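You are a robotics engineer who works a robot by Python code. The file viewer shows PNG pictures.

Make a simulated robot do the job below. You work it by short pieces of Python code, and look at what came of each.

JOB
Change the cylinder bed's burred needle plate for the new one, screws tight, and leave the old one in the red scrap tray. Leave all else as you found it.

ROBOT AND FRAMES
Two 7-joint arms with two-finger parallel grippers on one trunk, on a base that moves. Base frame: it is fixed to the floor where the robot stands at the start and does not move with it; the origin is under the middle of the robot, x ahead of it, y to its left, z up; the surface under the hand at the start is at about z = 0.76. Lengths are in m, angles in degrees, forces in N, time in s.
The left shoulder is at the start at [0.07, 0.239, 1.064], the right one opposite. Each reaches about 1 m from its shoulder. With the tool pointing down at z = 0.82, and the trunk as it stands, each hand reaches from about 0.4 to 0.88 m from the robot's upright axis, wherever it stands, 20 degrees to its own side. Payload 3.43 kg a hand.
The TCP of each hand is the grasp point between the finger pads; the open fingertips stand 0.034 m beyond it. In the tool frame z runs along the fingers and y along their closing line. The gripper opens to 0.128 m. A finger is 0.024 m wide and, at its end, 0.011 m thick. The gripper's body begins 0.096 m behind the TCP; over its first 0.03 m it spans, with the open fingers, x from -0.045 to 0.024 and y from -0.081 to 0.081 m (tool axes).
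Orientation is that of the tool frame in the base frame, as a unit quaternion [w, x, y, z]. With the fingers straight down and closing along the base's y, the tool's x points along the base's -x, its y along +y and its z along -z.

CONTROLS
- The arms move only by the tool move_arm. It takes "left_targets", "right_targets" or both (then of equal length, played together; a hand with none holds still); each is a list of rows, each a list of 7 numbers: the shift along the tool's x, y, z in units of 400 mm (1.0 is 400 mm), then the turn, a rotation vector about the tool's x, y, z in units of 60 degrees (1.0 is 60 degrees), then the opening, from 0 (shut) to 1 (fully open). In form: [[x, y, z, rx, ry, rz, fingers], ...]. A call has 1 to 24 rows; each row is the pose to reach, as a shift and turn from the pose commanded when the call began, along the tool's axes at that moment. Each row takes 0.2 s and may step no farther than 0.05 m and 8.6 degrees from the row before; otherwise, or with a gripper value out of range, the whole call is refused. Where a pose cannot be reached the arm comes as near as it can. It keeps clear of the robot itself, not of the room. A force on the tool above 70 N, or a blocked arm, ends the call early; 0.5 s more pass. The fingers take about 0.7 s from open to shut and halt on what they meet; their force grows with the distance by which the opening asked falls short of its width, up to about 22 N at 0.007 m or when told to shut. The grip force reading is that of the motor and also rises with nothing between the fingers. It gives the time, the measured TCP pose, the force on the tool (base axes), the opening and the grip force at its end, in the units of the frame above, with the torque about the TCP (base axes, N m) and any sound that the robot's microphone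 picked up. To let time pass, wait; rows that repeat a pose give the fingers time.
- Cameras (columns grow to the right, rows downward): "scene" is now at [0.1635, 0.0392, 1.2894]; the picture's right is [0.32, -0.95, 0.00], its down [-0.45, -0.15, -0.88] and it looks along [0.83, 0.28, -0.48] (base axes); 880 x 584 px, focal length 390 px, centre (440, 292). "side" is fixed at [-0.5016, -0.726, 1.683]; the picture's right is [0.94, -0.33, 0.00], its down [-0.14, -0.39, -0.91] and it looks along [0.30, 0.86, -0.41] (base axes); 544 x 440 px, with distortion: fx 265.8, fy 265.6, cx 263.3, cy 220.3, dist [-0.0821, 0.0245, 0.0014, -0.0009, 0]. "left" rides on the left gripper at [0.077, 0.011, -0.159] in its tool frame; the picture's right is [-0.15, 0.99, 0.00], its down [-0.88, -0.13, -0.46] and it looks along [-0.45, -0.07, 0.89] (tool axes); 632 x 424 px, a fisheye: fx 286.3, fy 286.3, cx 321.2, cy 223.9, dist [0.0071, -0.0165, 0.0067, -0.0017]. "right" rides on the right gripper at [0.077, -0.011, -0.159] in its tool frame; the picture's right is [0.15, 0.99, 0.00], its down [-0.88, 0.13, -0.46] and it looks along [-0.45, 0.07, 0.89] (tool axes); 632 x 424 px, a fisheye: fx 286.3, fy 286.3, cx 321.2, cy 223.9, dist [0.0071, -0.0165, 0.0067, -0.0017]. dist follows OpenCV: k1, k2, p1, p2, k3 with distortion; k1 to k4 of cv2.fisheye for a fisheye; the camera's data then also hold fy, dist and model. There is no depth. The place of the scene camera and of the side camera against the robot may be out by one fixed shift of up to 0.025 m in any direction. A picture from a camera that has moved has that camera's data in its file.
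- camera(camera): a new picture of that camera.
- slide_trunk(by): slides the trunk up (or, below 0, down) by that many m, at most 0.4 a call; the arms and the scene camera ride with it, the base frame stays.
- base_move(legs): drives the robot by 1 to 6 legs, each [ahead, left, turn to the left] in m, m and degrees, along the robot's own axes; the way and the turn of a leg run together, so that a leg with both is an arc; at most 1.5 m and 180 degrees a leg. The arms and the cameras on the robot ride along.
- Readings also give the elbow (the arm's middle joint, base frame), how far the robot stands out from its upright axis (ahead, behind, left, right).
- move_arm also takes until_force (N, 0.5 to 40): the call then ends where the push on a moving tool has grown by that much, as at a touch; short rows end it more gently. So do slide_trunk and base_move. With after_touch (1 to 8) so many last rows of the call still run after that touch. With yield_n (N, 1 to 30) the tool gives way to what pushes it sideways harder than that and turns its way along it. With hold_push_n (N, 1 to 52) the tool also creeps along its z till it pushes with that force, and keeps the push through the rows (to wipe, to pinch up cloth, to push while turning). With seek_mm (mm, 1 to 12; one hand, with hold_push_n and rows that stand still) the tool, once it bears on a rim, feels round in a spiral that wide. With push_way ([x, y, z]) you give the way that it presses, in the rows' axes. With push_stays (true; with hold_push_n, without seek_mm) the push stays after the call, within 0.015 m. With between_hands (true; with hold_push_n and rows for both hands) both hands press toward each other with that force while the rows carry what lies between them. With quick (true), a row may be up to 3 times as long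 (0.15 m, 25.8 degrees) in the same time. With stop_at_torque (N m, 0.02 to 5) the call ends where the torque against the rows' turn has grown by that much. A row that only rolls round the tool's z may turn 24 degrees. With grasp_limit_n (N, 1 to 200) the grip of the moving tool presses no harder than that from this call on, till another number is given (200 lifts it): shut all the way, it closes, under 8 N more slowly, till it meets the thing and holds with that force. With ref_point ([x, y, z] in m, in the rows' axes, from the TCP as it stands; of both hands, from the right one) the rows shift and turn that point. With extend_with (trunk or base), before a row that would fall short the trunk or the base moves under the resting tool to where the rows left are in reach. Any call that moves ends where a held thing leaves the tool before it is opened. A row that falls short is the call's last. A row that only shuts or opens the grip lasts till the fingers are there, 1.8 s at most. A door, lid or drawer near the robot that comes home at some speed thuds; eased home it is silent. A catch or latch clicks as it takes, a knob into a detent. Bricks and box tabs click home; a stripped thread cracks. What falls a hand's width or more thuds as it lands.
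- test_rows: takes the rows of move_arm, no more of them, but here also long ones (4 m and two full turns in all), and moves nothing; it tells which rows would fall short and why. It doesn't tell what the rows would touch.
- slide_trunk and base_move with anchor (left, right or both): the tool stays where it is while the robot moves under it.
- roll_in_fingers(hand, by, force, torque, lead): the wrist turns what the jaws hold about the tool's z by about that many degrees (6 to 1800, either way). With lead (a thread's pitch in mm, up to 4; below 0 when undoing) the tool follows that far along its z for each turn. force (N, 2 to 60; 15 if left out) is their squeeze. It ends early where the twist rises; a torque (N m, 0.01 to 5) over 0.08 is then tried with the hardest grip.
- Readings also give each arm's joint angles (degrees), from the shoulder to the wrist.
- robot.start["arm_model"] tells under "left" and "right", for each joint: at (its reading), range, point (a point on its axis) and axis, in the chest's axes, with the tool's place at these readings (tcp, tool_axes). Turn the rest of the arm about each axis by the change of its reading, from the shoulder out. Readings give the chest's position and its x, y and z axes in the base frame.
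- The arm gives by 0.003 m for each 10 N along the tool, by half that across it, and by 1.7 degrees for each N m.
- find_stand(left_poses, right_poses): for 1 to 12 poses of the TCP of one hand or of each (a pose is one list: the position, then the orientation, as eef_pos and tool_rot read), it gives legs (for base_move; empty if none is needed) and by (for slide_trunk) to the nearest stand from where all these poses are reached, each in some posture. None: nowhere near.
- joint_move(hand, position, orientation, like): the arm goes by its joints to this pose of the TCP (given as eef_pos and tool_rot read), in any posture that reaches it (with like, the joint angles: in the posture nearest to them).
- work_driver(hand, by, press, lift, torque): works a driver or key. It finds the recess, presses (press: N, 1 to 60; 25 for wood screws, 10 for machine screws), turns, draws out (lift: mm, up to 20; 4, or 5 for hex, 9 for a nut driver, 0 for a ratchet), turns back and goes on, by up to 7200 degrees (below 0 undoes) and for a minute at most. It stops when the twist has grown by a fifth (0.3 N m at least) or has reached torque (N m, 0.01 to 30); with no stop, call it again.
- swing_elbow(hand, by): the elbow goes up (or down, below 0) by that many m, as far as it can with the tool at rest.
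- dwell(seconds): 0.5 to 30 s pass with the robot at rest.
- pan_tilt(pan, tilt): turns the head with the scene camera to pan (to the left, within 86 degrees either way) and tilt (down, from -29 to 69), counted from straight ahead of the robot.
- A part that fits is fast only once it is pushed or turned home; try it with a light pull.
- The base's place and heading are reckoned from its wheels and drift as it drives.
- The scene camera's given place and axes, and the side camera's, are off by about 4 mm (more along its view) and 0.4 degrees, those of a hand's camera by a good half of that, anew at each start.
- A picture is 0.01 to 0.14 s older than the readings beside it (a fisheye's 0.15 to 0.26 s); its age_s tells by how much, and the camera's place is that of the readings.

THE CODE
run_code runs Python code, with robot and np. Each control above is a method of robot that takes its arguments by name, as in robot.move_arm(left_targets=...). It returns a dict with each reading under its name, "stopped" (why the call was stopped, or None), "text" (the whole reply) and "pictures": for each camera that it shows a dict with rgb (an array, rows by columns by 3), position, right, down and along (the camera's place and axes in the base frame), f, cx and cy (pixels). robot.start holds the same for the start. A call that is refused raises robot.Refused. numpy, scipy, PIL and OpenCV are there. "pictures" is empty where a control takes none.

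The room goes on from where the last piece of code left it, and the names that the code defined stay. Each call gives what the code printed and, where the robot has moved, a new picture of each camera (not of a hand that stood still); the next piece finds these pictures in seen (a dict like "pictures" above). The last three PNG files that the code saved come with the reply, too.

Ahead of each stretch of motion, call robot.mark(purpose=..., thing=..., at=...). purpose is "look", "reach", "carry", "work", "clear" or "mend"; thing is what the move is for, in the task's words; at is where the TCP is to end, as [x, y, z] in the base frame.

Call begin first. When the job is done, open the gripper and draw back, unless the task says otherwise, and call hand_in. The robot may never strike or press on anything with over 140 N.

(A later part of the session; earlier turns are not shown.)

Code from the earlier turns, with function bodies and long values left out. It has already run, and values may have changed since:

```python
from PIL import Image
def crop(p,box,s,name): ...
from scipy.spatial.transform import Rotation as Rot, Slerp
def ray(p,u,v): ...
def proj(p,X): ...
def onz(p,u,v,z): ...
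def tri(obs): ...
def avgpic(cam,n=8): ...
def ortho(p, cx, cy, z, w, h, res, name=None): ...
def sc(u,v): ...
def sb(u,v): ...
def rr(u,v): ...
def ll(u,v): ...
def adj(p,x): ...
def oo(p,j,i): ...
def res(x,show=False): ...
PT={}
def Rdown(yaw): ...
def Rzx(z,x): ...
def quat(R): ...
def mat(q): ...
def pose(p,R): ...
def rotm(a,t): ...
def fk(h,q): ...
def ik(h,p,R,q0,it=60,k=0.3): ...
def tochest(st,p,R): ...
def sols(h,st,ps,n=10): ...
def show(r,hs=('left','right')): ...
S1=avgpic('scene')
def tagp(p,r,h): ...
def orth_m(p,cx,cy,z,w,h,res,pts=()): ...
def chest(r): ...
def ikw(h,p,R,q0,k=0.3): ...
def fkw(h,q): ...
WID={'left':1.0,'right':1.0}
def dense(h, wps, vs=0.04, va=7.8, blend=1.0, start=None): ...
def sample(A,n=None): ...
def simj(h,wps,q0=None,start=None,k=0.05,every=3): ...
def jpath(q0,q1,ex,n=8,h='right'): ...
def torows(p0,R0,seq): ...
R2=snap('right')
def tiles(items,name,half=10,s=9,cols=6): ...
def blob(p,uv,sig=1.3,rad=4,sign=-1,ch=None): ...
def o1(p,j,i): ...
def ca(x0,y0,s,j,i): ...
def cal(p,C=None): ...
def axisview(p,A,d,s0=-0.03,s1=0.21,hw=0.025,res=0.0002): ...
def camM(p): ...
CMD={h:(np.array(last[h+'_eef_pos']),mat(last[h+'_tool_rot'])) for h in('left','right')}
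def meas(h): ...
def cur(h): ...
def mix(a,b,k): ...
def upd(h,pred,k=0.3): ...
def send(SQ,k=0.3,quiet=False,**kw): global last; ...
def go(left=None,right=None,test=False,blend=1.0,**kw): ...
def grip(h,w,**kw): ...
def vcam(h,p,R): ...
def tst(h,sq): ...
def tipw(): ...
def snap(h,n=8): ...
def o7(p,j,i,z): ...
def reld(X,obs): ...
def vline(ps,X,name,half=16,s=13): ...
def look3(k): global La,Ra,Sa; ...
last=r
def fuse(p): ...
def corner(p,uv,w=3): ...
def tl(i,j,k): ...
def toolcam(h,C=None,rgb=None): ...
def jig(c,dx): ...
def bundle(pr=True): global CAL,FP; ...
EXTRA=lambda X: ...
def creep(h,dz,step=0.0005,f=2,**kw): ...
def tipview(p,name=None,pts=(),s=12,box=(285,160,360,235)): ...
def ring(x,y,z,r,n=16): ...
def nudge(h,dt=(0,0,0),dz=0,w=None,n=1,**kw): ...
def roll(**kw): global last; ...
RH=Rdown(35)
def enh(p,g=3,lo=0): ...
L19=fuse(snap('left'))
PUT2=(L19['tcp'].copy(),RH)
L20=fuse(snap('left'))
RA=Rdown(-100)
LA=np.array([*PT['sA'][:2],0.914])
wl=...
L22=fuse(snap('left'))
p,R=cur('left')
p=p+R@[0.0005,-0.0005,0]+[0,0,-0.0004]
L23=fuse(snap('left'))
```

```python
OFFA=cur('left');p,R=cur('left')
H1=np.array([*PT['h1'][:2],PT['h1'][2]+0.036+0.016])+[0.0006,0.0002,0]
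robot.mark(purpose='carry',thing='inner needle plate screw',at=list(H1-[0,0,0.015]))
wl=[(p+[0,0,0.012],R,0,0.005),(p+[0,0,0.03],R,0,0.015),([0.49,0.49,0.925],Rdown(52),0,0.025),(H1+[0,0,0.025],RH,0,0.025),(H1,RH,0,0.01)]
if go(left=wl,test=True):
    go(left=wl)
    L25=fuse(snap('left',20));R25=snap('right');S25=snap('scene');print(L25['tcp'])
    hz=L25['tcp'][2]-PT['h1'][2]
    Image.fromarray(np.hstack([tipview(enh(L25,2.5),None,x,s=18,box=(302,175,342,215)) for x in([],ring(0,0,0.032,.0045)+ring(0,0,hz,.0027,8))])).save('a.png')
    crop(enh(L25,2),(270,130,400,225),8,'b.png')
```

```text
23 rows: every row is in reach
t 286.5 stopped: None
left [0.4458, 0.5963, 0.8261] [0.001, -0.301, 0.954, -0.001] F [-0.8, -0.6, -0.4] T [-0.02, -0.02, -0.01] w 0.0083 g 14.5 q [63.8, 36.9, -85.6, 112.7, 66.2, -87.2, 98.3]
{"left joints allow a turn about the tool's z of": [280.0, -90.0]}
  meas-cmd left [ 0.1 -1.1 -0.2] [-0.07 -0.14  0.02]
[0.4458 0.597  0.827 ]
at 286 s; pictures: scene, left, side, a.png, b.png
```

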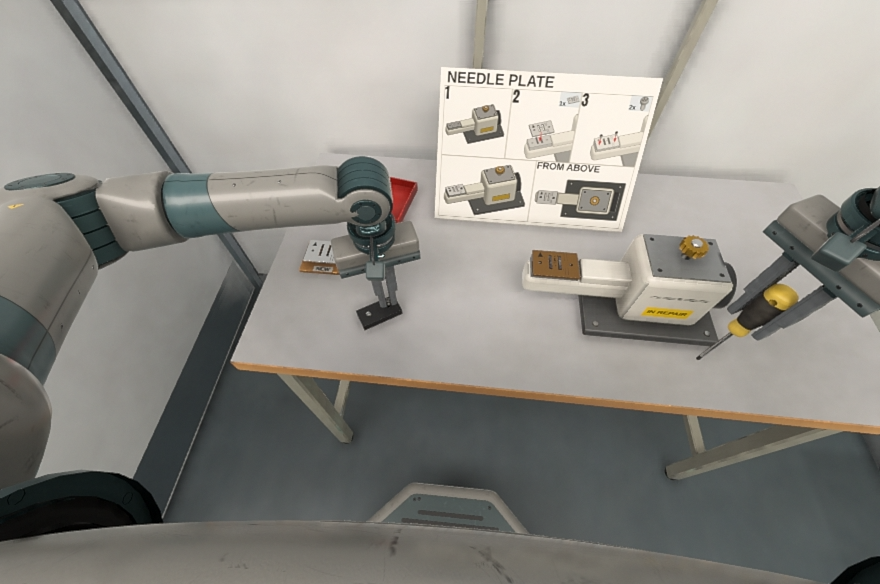

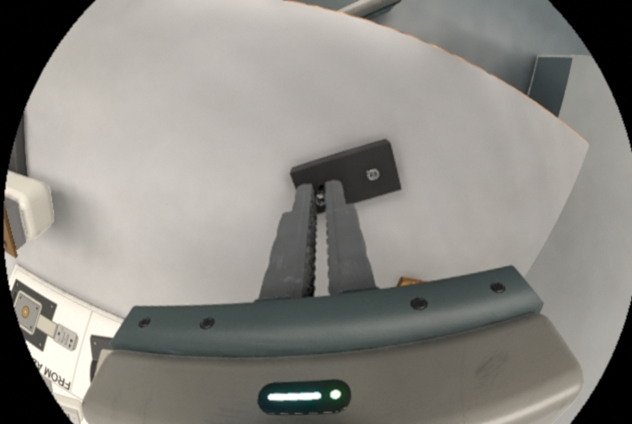

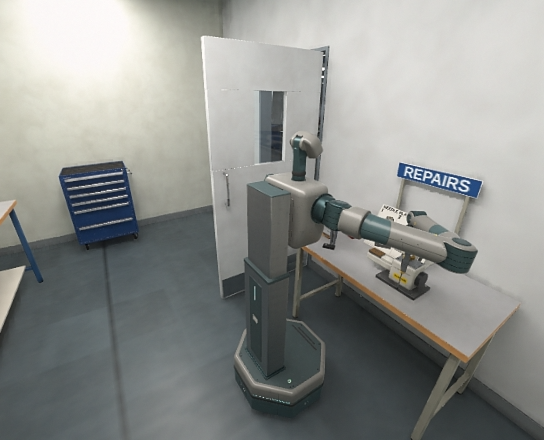

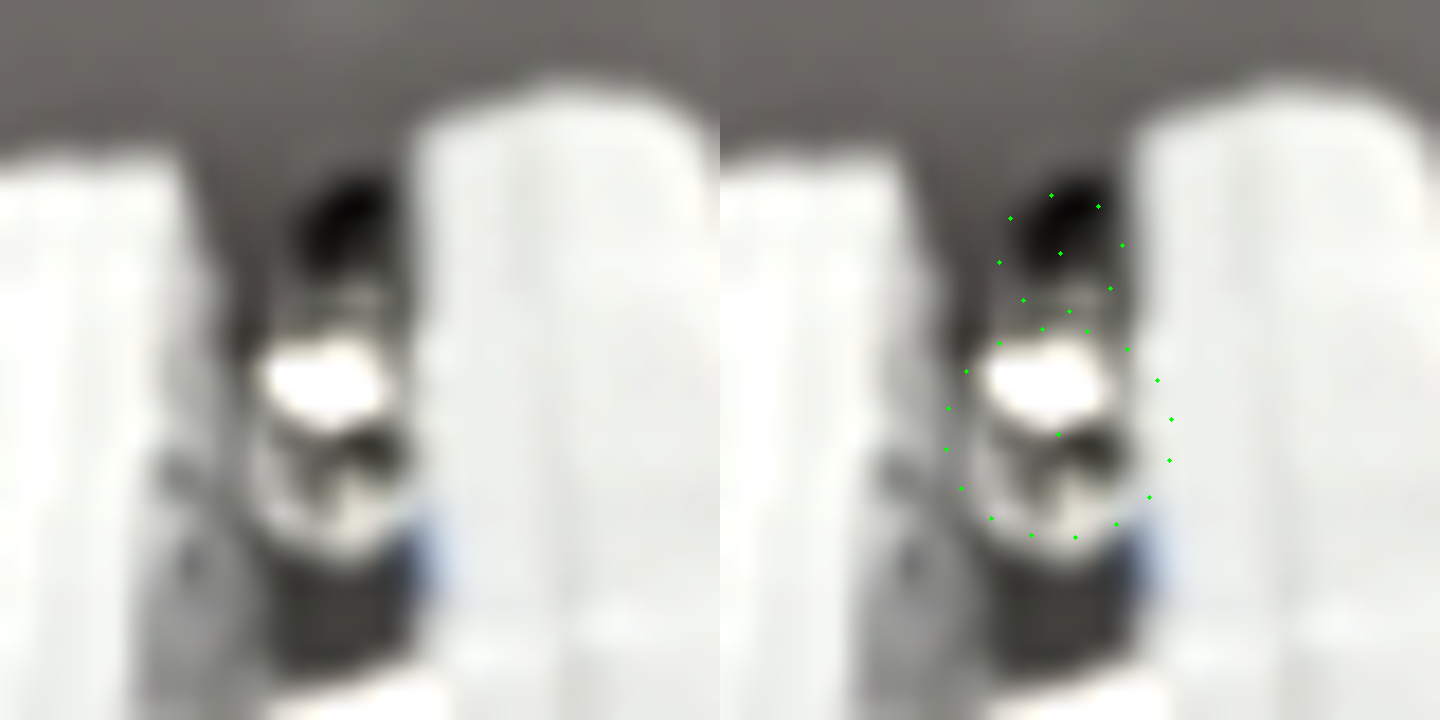

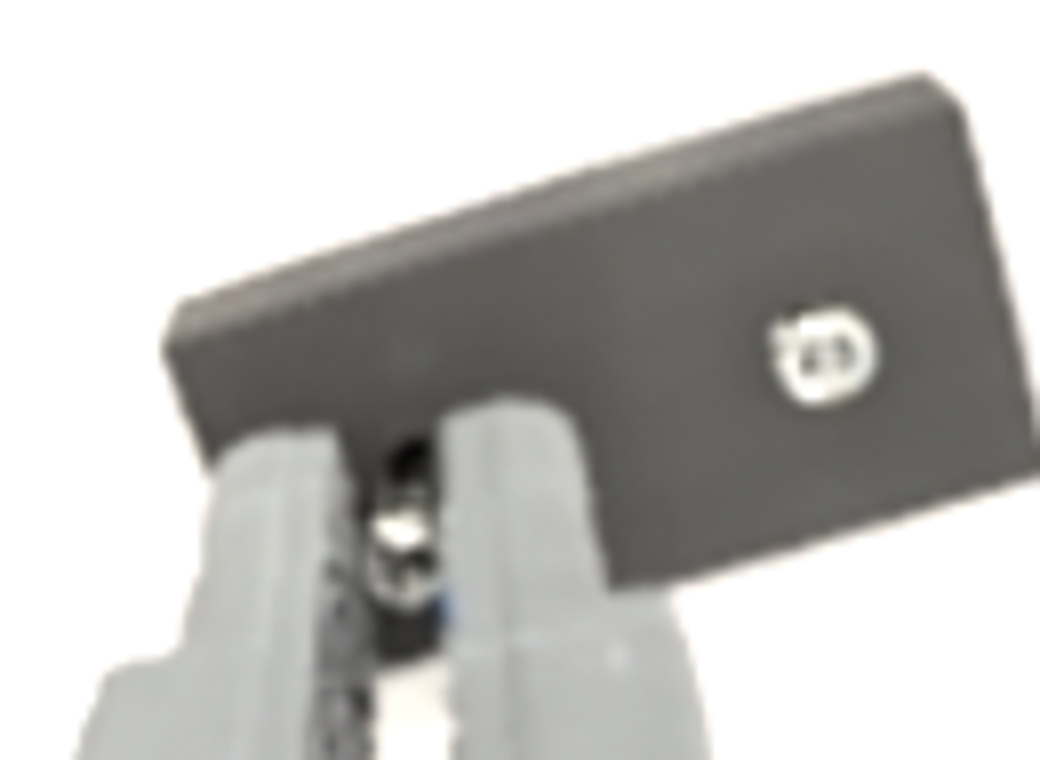

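```python
nudge('left',(0.0011,0.0007,0),-0.005,n=2)
z0=cur('left')[0][2]
creep('left',0.8108-z0,step=0.001,f=2)
L26=fuse(snap('left'));print(L26['tcp'],z0)
tipview(enh(L26,1.8),'a.png',ring(0,0,0.032,.0045));
```

```text
t 287.4 stopped: None
left [0.4442, 0.5971, 0.8211] [0.001, -0.301, 0.954, -0.001] F [-0.8, -0.1, -0.2] T [0.01, 0.0, 0.0] w 0.0083 g 14.3 q [63.3, 37.0, -85.8, 112.6, 65.6, -86.9, 98.3]
{"left joints allow a turn about the tool's z of": [280.0, -90.0]}
  meas-cmd left [-0.2  0.1 -0.1] [-0.05 -0.1   0.02]
t 289.7 stopped: None
left [0.4433, 0.5971, 0.811] [0.001, -0.301, 0.954, -0.001] F [0.0, 0.6, -0.1] T [-0.01, -0.03, -0.03] w 0.0083 g 14.5 q [62.4, 36.9, -86.2, 111.9, 64.6, -86.1, 97.9]
{"left joints allow a turn about the tool's z of": [280.0, -80.0]}
  meas-cmd left [-1.1  0.1  0.2] [-0.04 -0.07  0.01]
[0.4436 0.597  0.8113] 0.8212010817821331
at 290 s; pictures: scene, left, side, a.png
```

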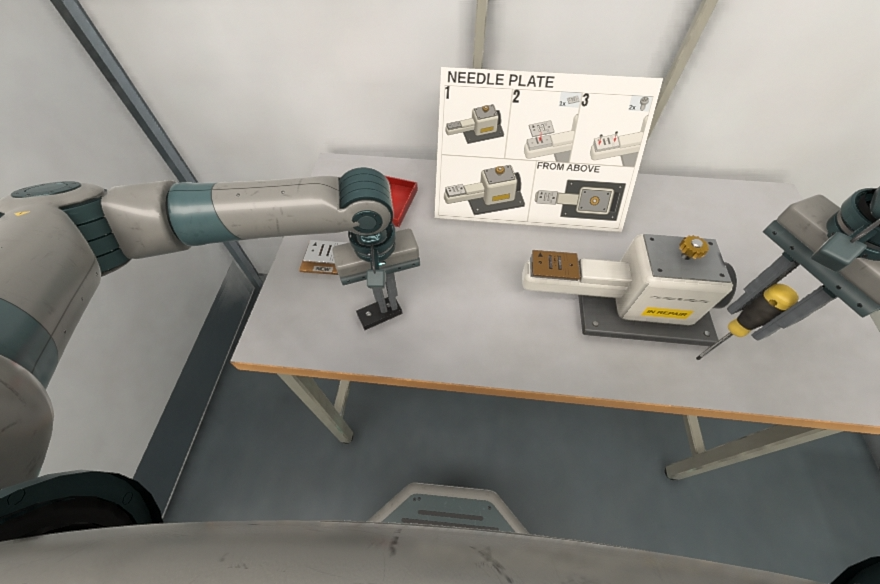

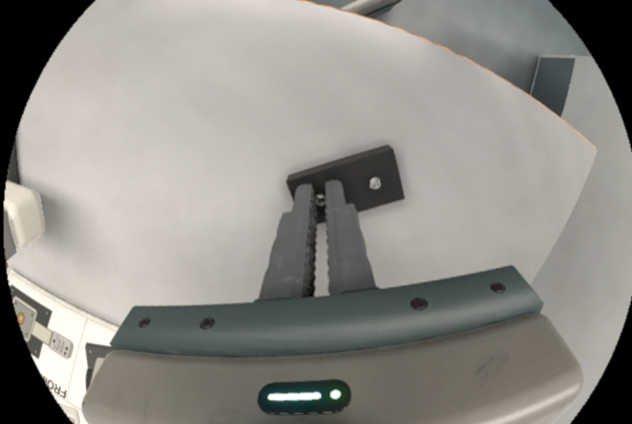

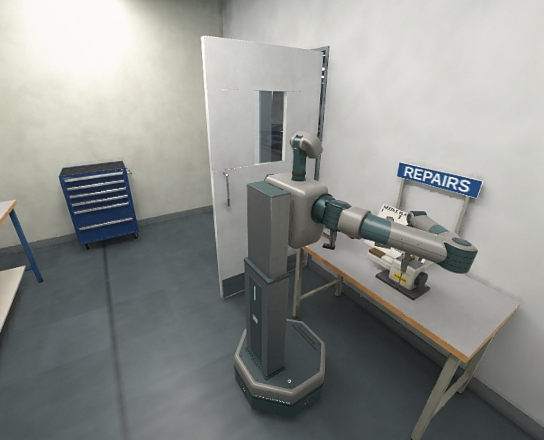

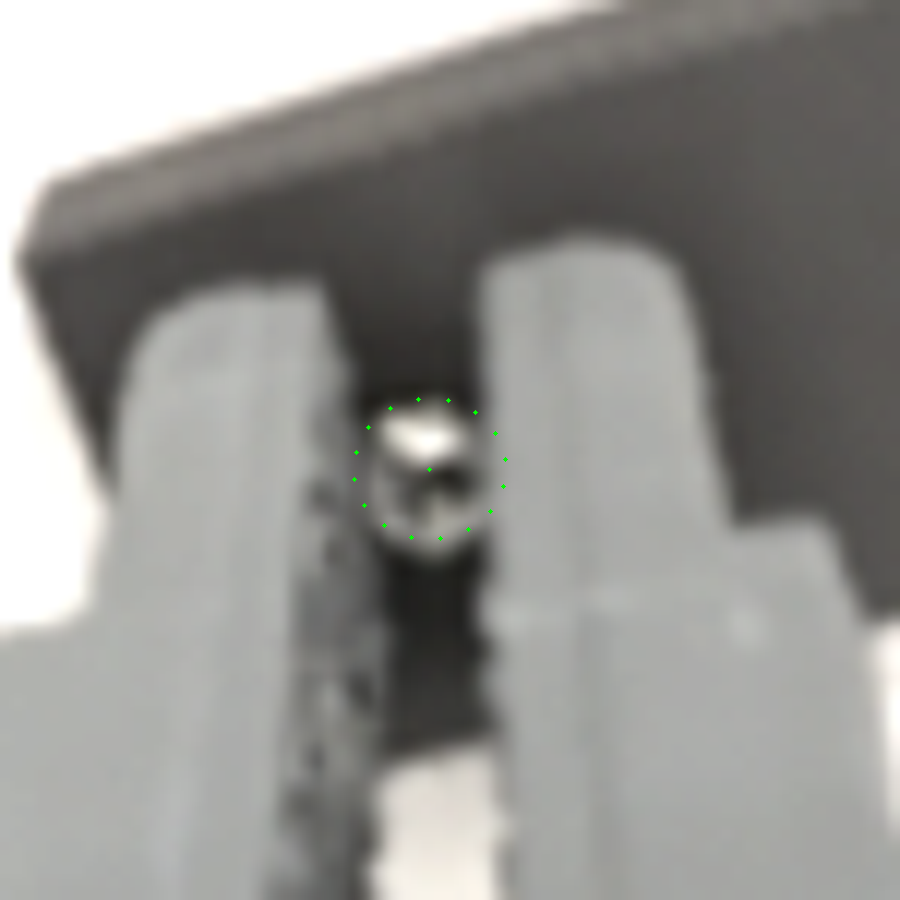

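```python
PUT1=(L26['tcp'].copy(),RH)
robot.mark(purpose='clear',thing='inner needle plate screw',at=list(PUT1[0]+[0,0,0.03]))
grip('left',0.017)
L27=fuse(snap('left'));tipview(enh(L27,1.8),'b.png',ring(0,0,0.035,.0045))
PC=np.mean([PT[k] for k in('p1','p2','p3','p4')],0);dv=PT['p1']-PT['p2']+PT['p4']-PT['p3']+PT['sB']-PT['sA'];YP=np.degrees(np.arctan2(dv[1],dv[0]))-180;print(PC,YP)
p,R=cur('left');RP=Rdown(YP);LP=np.array([*PC[:2],0.915])
robot.mark(purpose='reach',thing='burred needle plate',at=[*PC[:2],0.8965])
wl=[(p+[0,0,0.025],R,0.017,0.015),([0.48,0.52,0.93],Rdown(-10),0.05),(LP+[-0.005,0.02,0.025],Rdown(-72),0.074),(LP,RP,0.074,0.012)]
if last['left_width']>0.014 and go(left=wl,test=True):
    go(left=wl)
    L28=fuse(snap('left'));hz=L28['tcp'][2]-0.8665;print(L28['tcp'])
    def rect(z,x=0,y=0): return [[x+a*.0395,y+b*.0275,z] for a in np.linspace(-1,1,9) for b in(-1,1)]+[[x+a*.0395,y+b*.0275,z] for b in np.linspace(-1,1,9) for a in(-1,1)]+[[x,y,z]]
    tipview(L28,'a.png',rect(hz),s=7,box=(250,125,390,265))
```

```text
t 290.6 stopped: None
left [0.4433, 0.5971, 0.8106] [0.0, -0.301, 0.954, 0.0] F [0.9, -0.2, 1.0] T [0.02, -0.01, 0.02] w 0.0173 g 0.2 q [62.4, 36.8, -86.2, 111.8, 64.6, -86.1, 97.9]
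{'left_mean force': [0.34, -0.3, 0.88], 'right_mean force': [0.07, -0.04, -0.9], "left joints allow a turn about the tool's z of": [280.0, -80.0]}
  meas-cmd left [-0.7  0.1 -0.3] [0.05 0.09 0.01]
[0.5655 0.3156 0.8665] -78.58408498629979
21 rows: every row is in reach
t 295.2 stopped: None
left [0.5658, 0.3173, 0.9136] [0.001, 0.633, 0.774, 0.0] F [-0.2, -0.7, -1.3] T [0.02, 0.01, 0.02] w 0.0735 g 0.1 q [78.7, -3.0, -89.7, 79.0, 78.5, -88.5, -8.7]
{"left joints allow a turn about the tool's z of": [160.0, -190.0]}
  meas-cmd left [ 0.3  1.7 -1.4] [-0.07 -0.09  0.03]
[0.5659 0.317  0.9141]
at 295 s; pictures: scene, left, side, b.png, a.png
```

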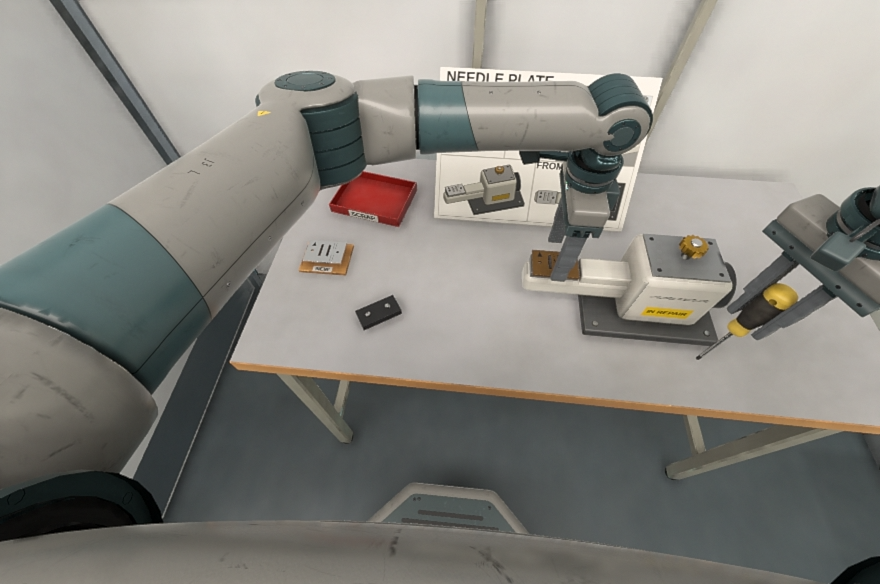

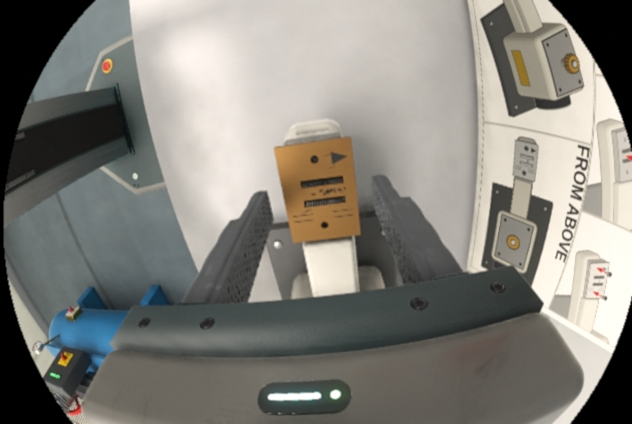

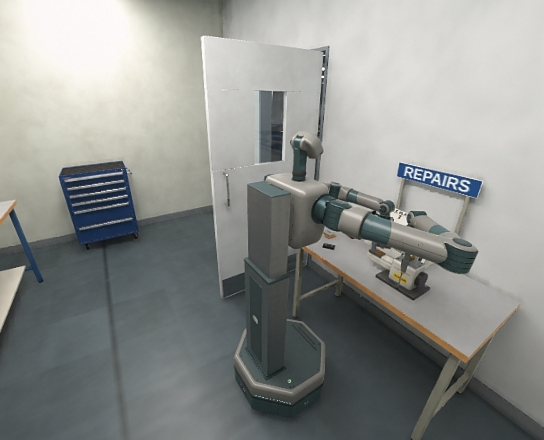

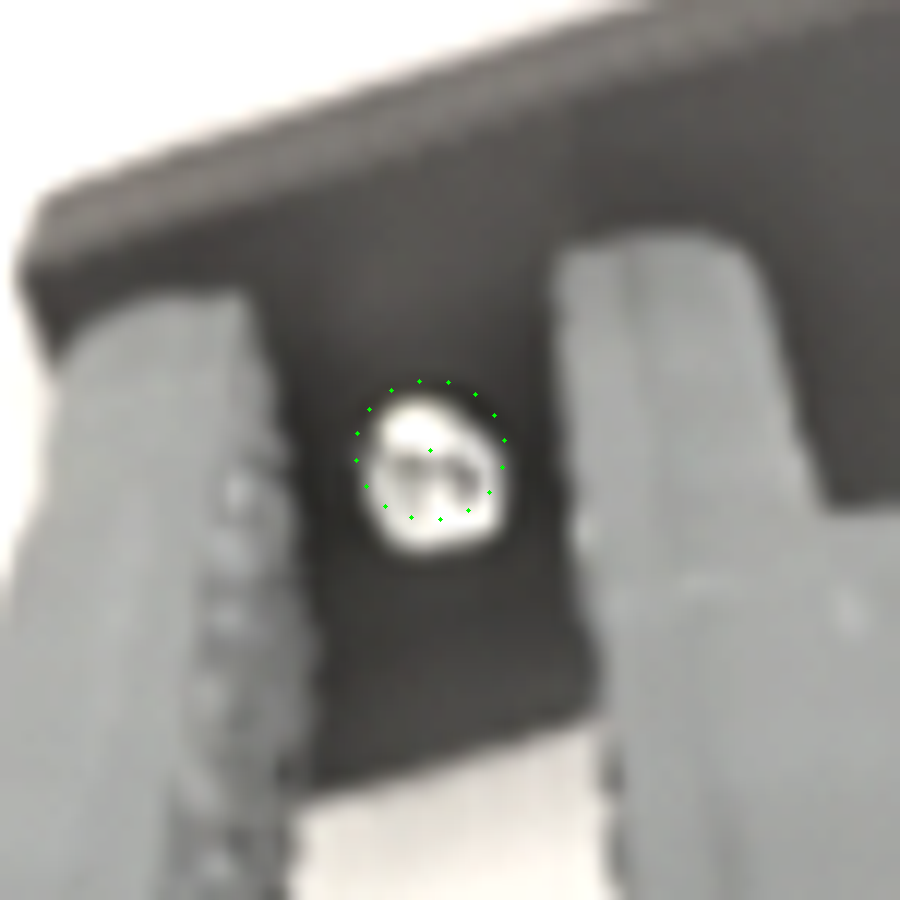

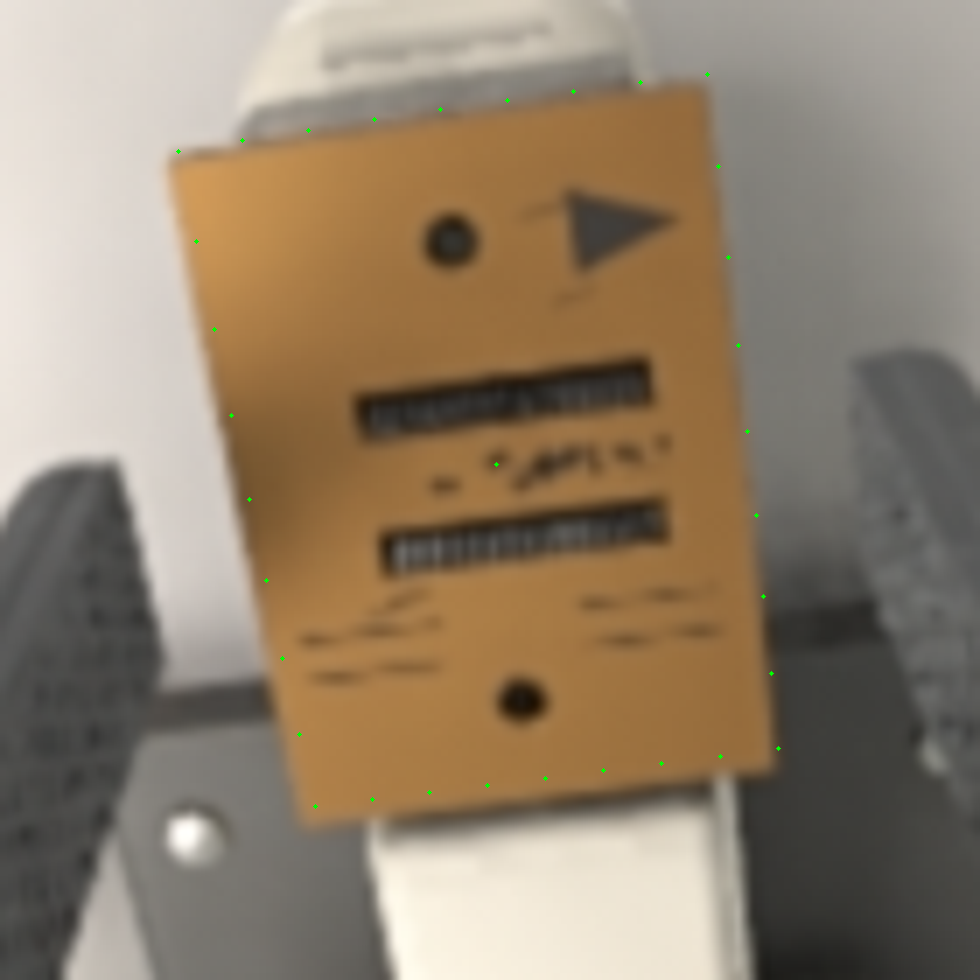

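```python
tc=toolcam('left')
def holes(p,guess,z):
    us=[blob(p,g,2.6,4) for g in guess];X=[onz(tc,*u,z) for u in us];m=(X[0]+X[1])/2;dv=X[0]-X[1]
    print('holes px',us,'mid mm',(m*1000).round(2),'len',np.linalg.norm(dv).round(4),'ang',np.degrees(np.arctan2(dv[1],dv[0])).round(2));return m,np.degrees(np.arctan2(dv[1],dv[0])),us
m,ang,us=holes(L28,[ca(250,125,7,451,241),ca(250,125,7,523,700)],hz)
print([onz(cal(L28),*u,0.8665) for u in us])
p,R=cur('left');tg=p+R@[m[0],m[1],0];tg[2]=0.8968
go(left=[(tg,R@Rot.from_euler('z',ang,degrees=True).as_matrix(),0.068,0.008)],blend=0.4)
L29=fuse(snap('left'));R29=snap('right',16)
grip('left',0,grasp_limit_n=200)
L30=fuse(snap('left',16));GP=cur('left');print(L30['tcp']);hz=L30['tcp'][2]-0.8665
holes(L30,[proj(tc,np.array([s_*.027,0,hz])) for s_ in(1,-1)],hz)
tipview(L30,'a.png',rect(hz),s=7,box=(250,125,390,265))
print([onz(cal(S1),*uv,0.784) for uv in((352,169),(418,182),(402,219),(331,203))])
print([tri([(cal(S1),*a),(cal(R2),*b)]) for a,b in(((402,219),ca(180,100,4,250,208)),((418,182),ca(180,100,4,360,143)),((352,169),ca(180,100,4,93,108)))])
```

```text
holes px [array([313.75 , 158.875]), array([324.1607, 224.6964])] mid mm [-1.76 -1.2  47.61] len 0.0546 ang 0.05
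[array([0.5598, 0.3418, 0.8665]), array([0.5706, 0.2882, 0.8665])]
t 297.2 stopped: None
left [0.5668, 0.3136, 0.8955] [-0.002, 0.633, 0.774, 0.0] F [0.4, 0.0, 0.0] T [0.01, 0.0, 0.01] w 0.0673 g 0.1 q [77.3, -3.6, -90.5, 77.6, 77.5, -87.7, -9.3]
{"left joints allow a turn about the tool's z of": [160.0, -200.0]}
  meas-cmd left [ 2.  -0.5 -1.3] [0.17 0.2  0.07]
t 298.2 stopped: None
left [0.567, 0.3135, 0.8955] [-0.003, 0.633, 0.774, -0.001] F [-0.6, -0.7, 0.4] T [-0.02, -0.02, -0.02] w 0.0557 g 21.8 q [77.3, -3.7, -90.4, 77.4, 77.5, -87.7, -9.4]
{'left_mean force': [0.15, -0.09, 0.34], 'right_mean force': [0.09, -0.3, -0.83], "left joints allow a turn about the tool's z of": [160.0, -200.0]}
  meas-cmd left [ 1.6 -0.5 -0.9] [0.1  0.3  0.05]
[0.5663 0.314  0.8959]
holes px [array([313.9462, 161.7289]), array([324.7133, 232.9345])] mid mm [ 0.74 -0.39 29.41] len 0.0547 ang 0.45
[array([0.7766, 0.8233, 0.784 ]), array([0.7809, 0.6543, 0.784 ]), array([0.657 , 0.6485, 0.784 ]), array([0.6552, 0.8201, 0.784 ])]
[(array([0.664 , 0.6559, 0.7742]), [3.7, 3.7]), (array([0.784 , 0.6561, 0.7809]), [0.5, 0.5]), (array([0.7812, 0.8235, 0.781 ]), [2.3, 2.3])]
at 298 s; pictures: scene, left, side, a.png
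```

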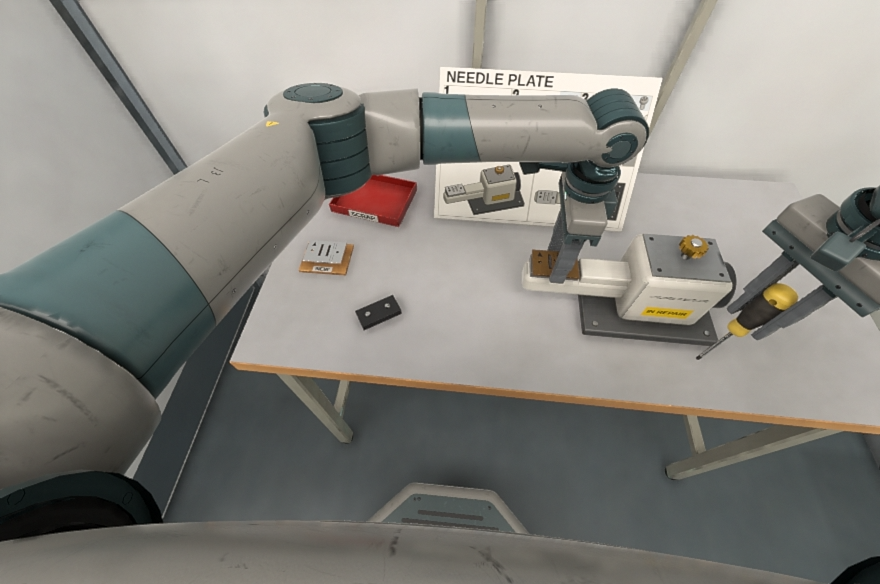

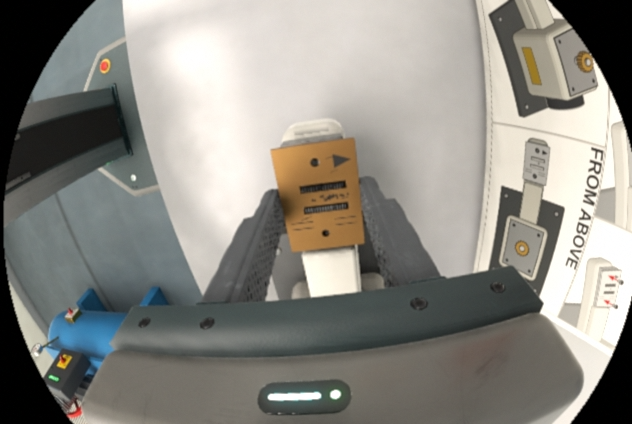

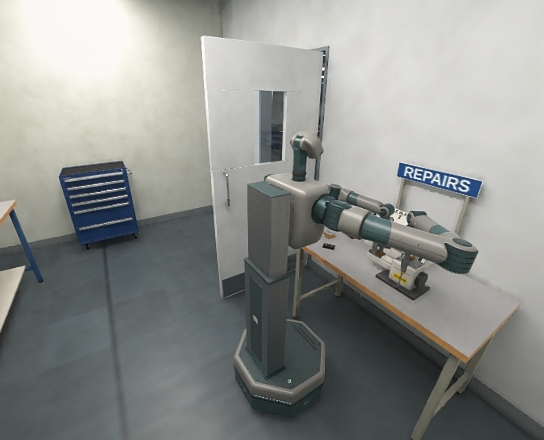

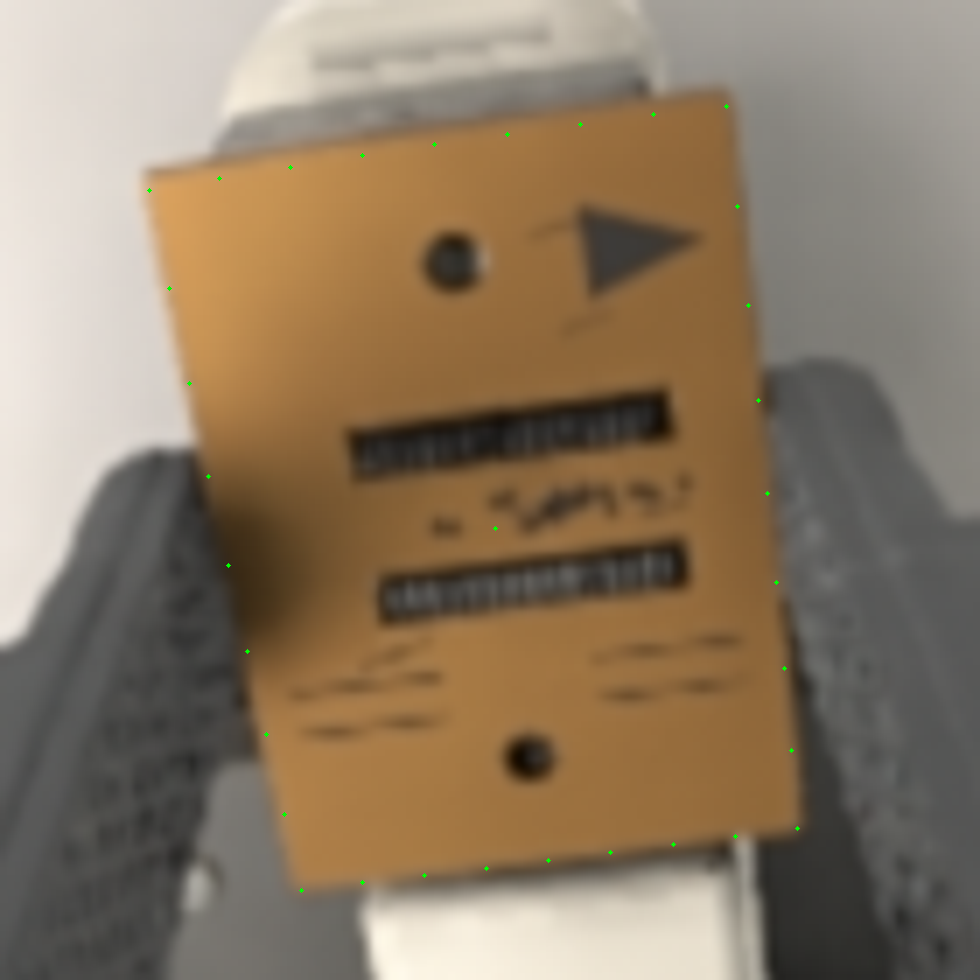

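```python
p,R=cur('left');TR=np.array([0.719,0.738,0.806]);RT=Rdown(-88)
robot.mark(purpose='carry',thing='burred needle plate',at=[0.719,0.738,0.799])
creep('left',0.006,step=0.002,f=6)
p,R=cur('left')
wl=[(p+[0,0,0.028],R,0,0.012),([0.59,0.58,0.92],Rdown(-82),0,0.028),([0.70,0.73,0.87],RT,0,0.028),(TR+[0,0,0.04],RT,0,0.02),(TR,RT,0,0.012)]
if not last['stopped'] and go(left=wl,test=True):
    go(left=wl)
    L31=fuse(snap('left'));R31=snap('right',24);S31=snap('scene',16)
    tiles([(n,p,proj(cal(p),PC)) for n,p in(('R',R29),('R',R31))],'a.png',44,8,2)
```

```text
t 299.5 stopped: None
left [0.5655, 0.313, 0.9024] [-0.002, 0.633, 0.774, -0.002] F [0.9, 0.4, -1.1] T [-0.03, 0.0, 0.0] w 0.0557 g 22.0 q [78.1, -3.6, -90.6, 77.9, 78.4, -87.6, -9.0]
{"left joints allow a turn about the tool's z of": [160.0, -190.0]}
  meas-cmd left [-0.4 -0.8  0.3] [-0.09  0.2   0.04]
26 rows: every row is in reach
t 306.4 stopped: None
left [0.7185, 0.7376, 0.8046] [0.002, 0.693, 0.721, 0.002] F [0.5, 0.6, -1.3] T [0.01, -0.03, 0.0] w 0.0557 g 21.5 q [73.5, 9.8, -85.0, 23.4, 81.5, -75.5, -86.1]
{"left joints allow a turn about the tool's z of": [80.0, -270.0]}
  meas-cmd left [-0.5 -0.4 -1.4] [ 0.01 -0.32  0.27]
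at 306 s; pictures: scene, left, side, a.png
```

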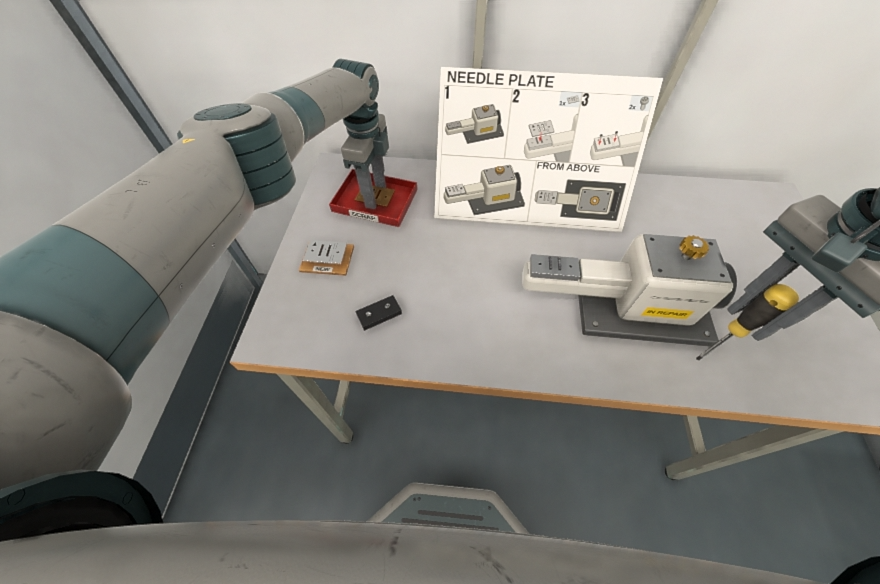

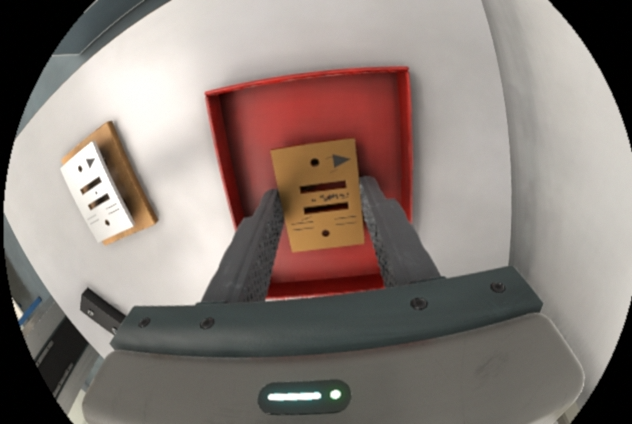

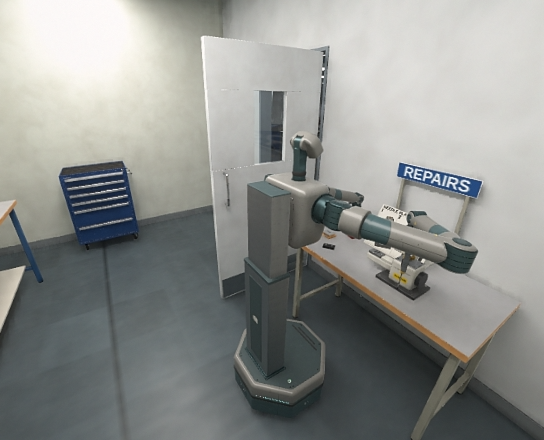

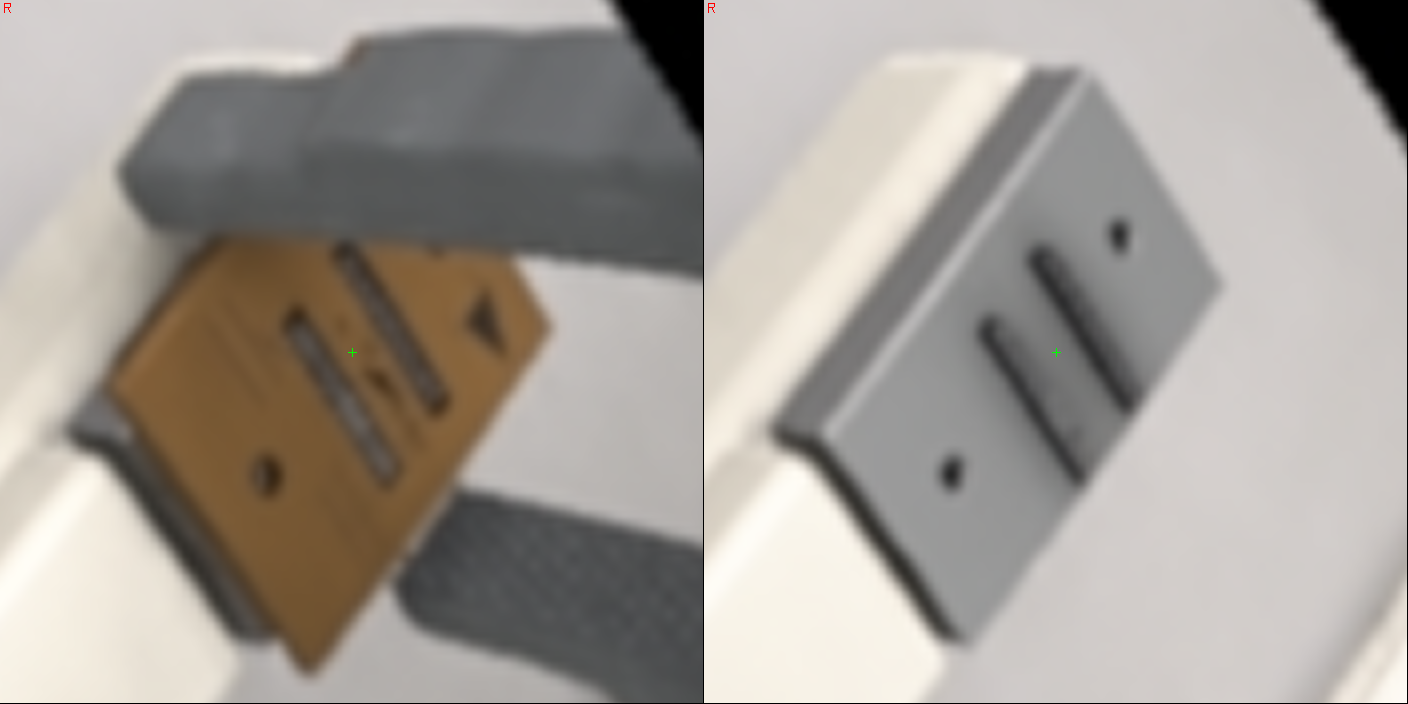

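```python
creep('left',-0.009,step=0.001,f=2)
robot.mark(purpose='clear',thing='burred needle plate',at=[0.719,0.738,0.85])
nudge('left',dz=0.0015,w=0.07)
p,R=cur('left');NC=(PT['nA']+PT['nB'])/2;RN=Rdown(-78.2);LN=np.array([*NC[:2],0.828])
robot.mark(purpose='reach',thing='new needle plate',at=[*NC[:2],0.812])
wl=[(p+[0,0,0.055],R,0.074,0.02),(LN+[0.02,0,0.027],RN,0.074),(LN,RN,0.074,0.012)]
if last['left_width']>0.065 and go(left=wl,test=True):
    go(left=wl)
    L32=fuse(snap('left'));hz=L32['tcp'][2]-NC[2];print(L32['tcp'])
    m,ang,us=holes(L32,[proj(tc,np.array([s_*.027,0,hz])) for s_ in(1,-1)],hz)
    tipview(L32,'a.png',rect(hz),s=7,box=(250,125,390,265))
```

```text
t 309.0 stopped: stopped in row 9 (left hand): the force on the tool changed by as much as was asked; the commanded pose now lies on the row's line, as far along as the tool got
left [0.7195, 0.7383, 0.7984] [0.002, 0.693, 0.721, 0.001] F [-1.2, 0.2, -0.4] T [-0.01, 0.03, 0.0] w 0.0557 g 22.2 q [73.1, 8.0, -84.6, 19.3, 81.5, -74.8, -88.5]
{"left joints allow a turn about the tool's z of": [80.0, -270.0], 'stopped in row 9 (left hand)': "the force on the tool changed by as much as was asked; the commanded pose now lies on the row's line, as far along as the tool got"}
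  meas-cmd left [0.7 0.4 1.8] [-0.08 -0.15  0.19]
t 310.4 stopped: None
left [0.7189, 0.7385, 0.7994] [0.0, 0.693, 0.721, 0.001] F [0.2, -0.8, 0.7] T [-0.03, -0.01, -0.01] w 0.0697 g 0.1 q [73.2, 8.6, -84.6, 20.8, 81.3, -75.1, -87.6]
{"left joints allow a turn about the tool's z of": [80.0, -270.0]}
  meas-cmd left [-0.6  0.2 -0.5] [0.16 0.17 0.  ]
13 rows: every row is in reach
t 314.0 stopped: None
left [0.5273, 0.7715, 0.8286] [0.001, 0.633, 0.774, -0.002] F [-0.7, -0.2, 0.1] T [0.0, 0.02, -0.01] w 0.0728 g 0.0 q [69.7, 45.4, -86.8, 90.5, 75.6, -78.7, -44.7]
{"left joints allow a turn about the tool's z of": [130.0, -220.0]}
  meas-cmd left [0.7 1.6 0.6] [-0.25  0.06 -0.35]
[0.5274 0.7711 0.8291]
holes px [array([314.8879, 157.6617]), array([326.075 , 223.8304])] mid mm [-0.77  0.15 46.77] len 0.0546 ang -0.65
at 314 s; pictures: scene, left, side, a.png
```

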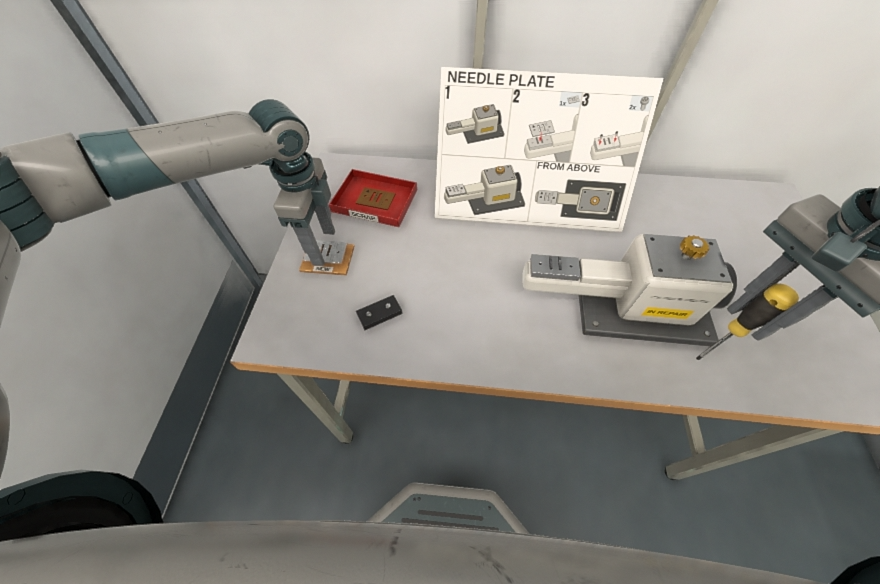

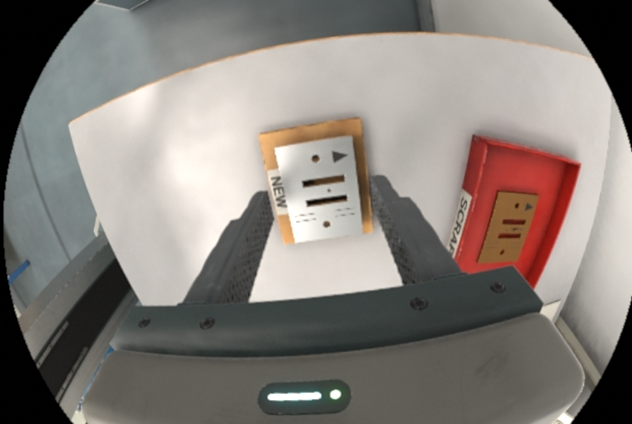

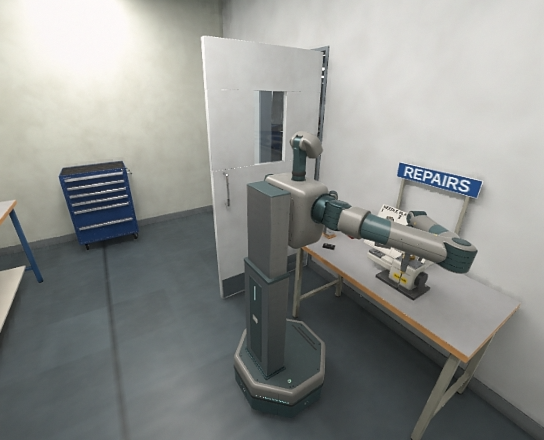

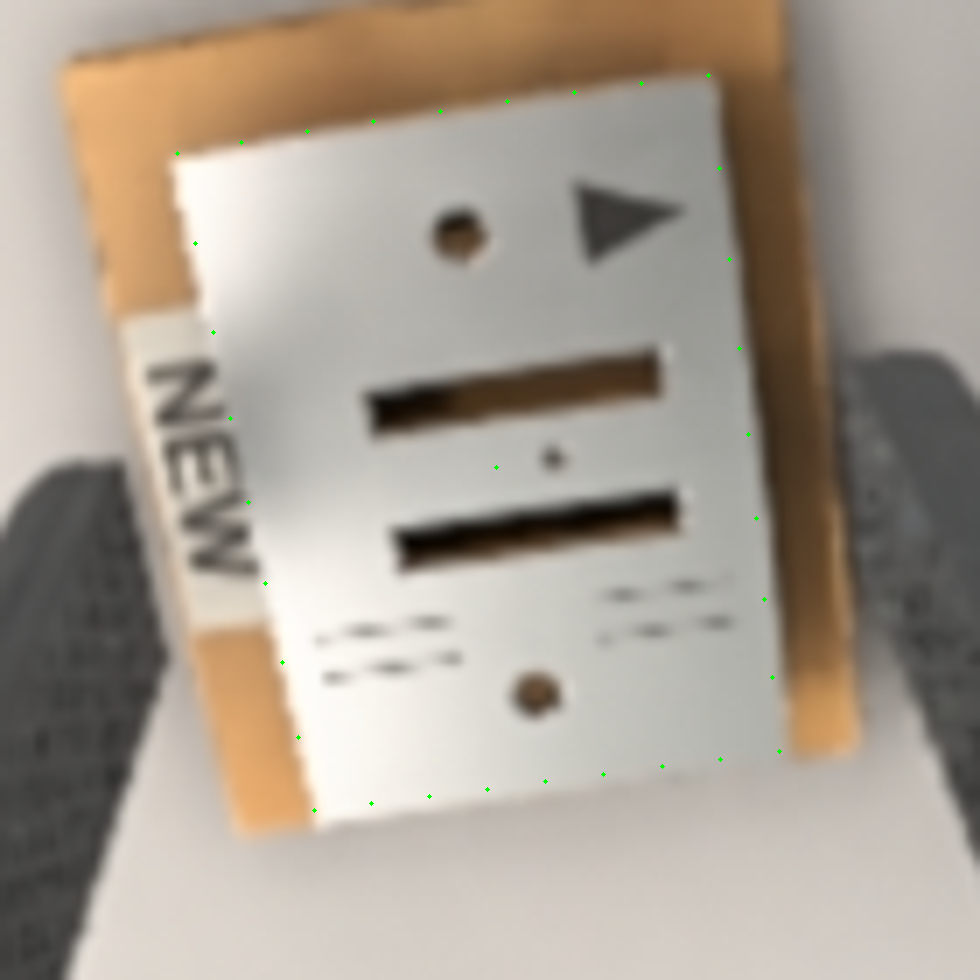

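```python
p,R=cur('left');tg=p+R@[m[0],m[1]+0.0002,0];tg[2]=p[2]-(hz-0.030)
go(left=[(tg,R@Rot.from_euler('z',ang,degrees=True).as_matrix(),0.068,0.008)],blend=0.4)
grip('left',0)
L33=fuse(snap('left',16));GN=cur('left');print(L33['tcp']);hzN=L33['tcp'][2]-NC[2]
mN,angN,usN=holes(L33,[proj(tc,np.array([s_*.027,0,hzN])) for s_ in(1,-1)],hzN)
tipview(L33,'b.png',rect(hzN),s=7,box=(250,125,390,265))
h29=L29['tcp'][2]-0.8665;m29,a29,u29=holes(L29,[proj(tc,np.array([s_*.027,0,h29])) for s_ in(1,-1)],h29)
print([onz(cal(L29),*u,0.8665) for u in u29])
SEAT=np.array([0.5653,0.3150,0.8665])
p,R=cur('left');RP2=Rot.from_euler('z',YP+angN-np.degrees(np.arctan2(-R[1,0],-R[0,0])),degrees=True).as_matrix()@R
LS=SEAT-RP2@mN+[0,0,0.009]
robot.mark(purpose='carry',thing='new needle plate',at=list(LS-[0,0,0.009]))
wl=[(p+[0,0,0.015],R,0,0.007),(p+[0,-0.01,0.05],R,0,0.02),([0.545,0.55,0.925],RP2,0,0.028),(LS+[-0.003,0.02,0.022],RP2,0,0.028),(LS,RP2,0,0.01)]
if 0.053<last['left_width']<0.058 and go(left=wl,test=True):
    go(left=wl)
    L34=fuse(snap('left',16));R34=snap('right',16);S34=snap('scene');print(L34['tcp'])
    tipview(L34,'a.png',[],s=7,box=(250,125,390,265))
    tiles([(n,p,proj(cal(p),PC)) for n,p in(('R',R25),('R',R34))],'c.png',44,8,2)
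```

```text
t 315.0 stopped: None
left [0.5271, 0.7694, 0.811] [0.001, 0.628, 0.778, -0.003] F [-0.9, -0.1, 0.8] T [0.02, 0.01, -0.01] w 0.0677 g 0.0 q [68.4, 44.6, -87.0, 89.2, 74.7, -77.5, -44.4]
{"left joints allow a turn about the tool's z of": [130.0, -220.0]}
  meas-cmd left [-0.2 -0.3 -0.4] [-0.26  0.11 -0.16]
t 316.1 stopped: None
left [0.5268, 0.7693, 0.8111] [0.0, 0.628, 0.778, -0.002] F [0.1, 0.8, 0.0] T [0.03, -0.02, -0.01] w 0.0558 g 22.1 q [68.4, 44.6, -87.0, 89.2, 74.7, -77.6, -44.3]
{'left_mean force': [-0.15, 0.17, 0.15], 'right_mean force': [0.14, 0.04, -0.85], "left joints allow a turn about the tool's z of": [130.0, -220.0]}
  meas-cmd left [-0.4 -0.3 -0.2] [-0.02  0.09 -0.11]
[0.5267 0.7693 0.8118]
holes px [array([314.0741, 162.0721]), array([325.2119, 232.6308])] mid mm [ 0.69 -0.17 29.49] len 0.0542 ang 0.08
holes px [array([313.5758, 160.8033]), array([324.5862, 232.0991])] mid mm [ 1.39 -0.47 29.54] len 0.0547 ang 0.29
[array([0.5606, 0.3422, 0.8665]), array([0.5712, 0.2886, 0.8665])]
25 rows: every row is in reach
t 321.9 stopped: None
left [0.5638, 0.3132, 0.9042] [-0.002, 0.632, 0.775, -0.001] F [0.9, -0.2, -1.4] T [0.01, 0.02, -0.02] w 0.0558 g 22.1 q [75.6, -3.5, -86.9, 78.3, 75.1, -90.8, -9.4]
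{"left joints allow a turn about the tool's z of": [160.0, -190.0]}
  meas-cmd left [-1.8 -1.2 -0.8] [0.22 0.17 0.11]
[0.5635 0.3134 0.9042]
at 322 s; pictures: scene, left, side, b.png, a.png, c.png
```

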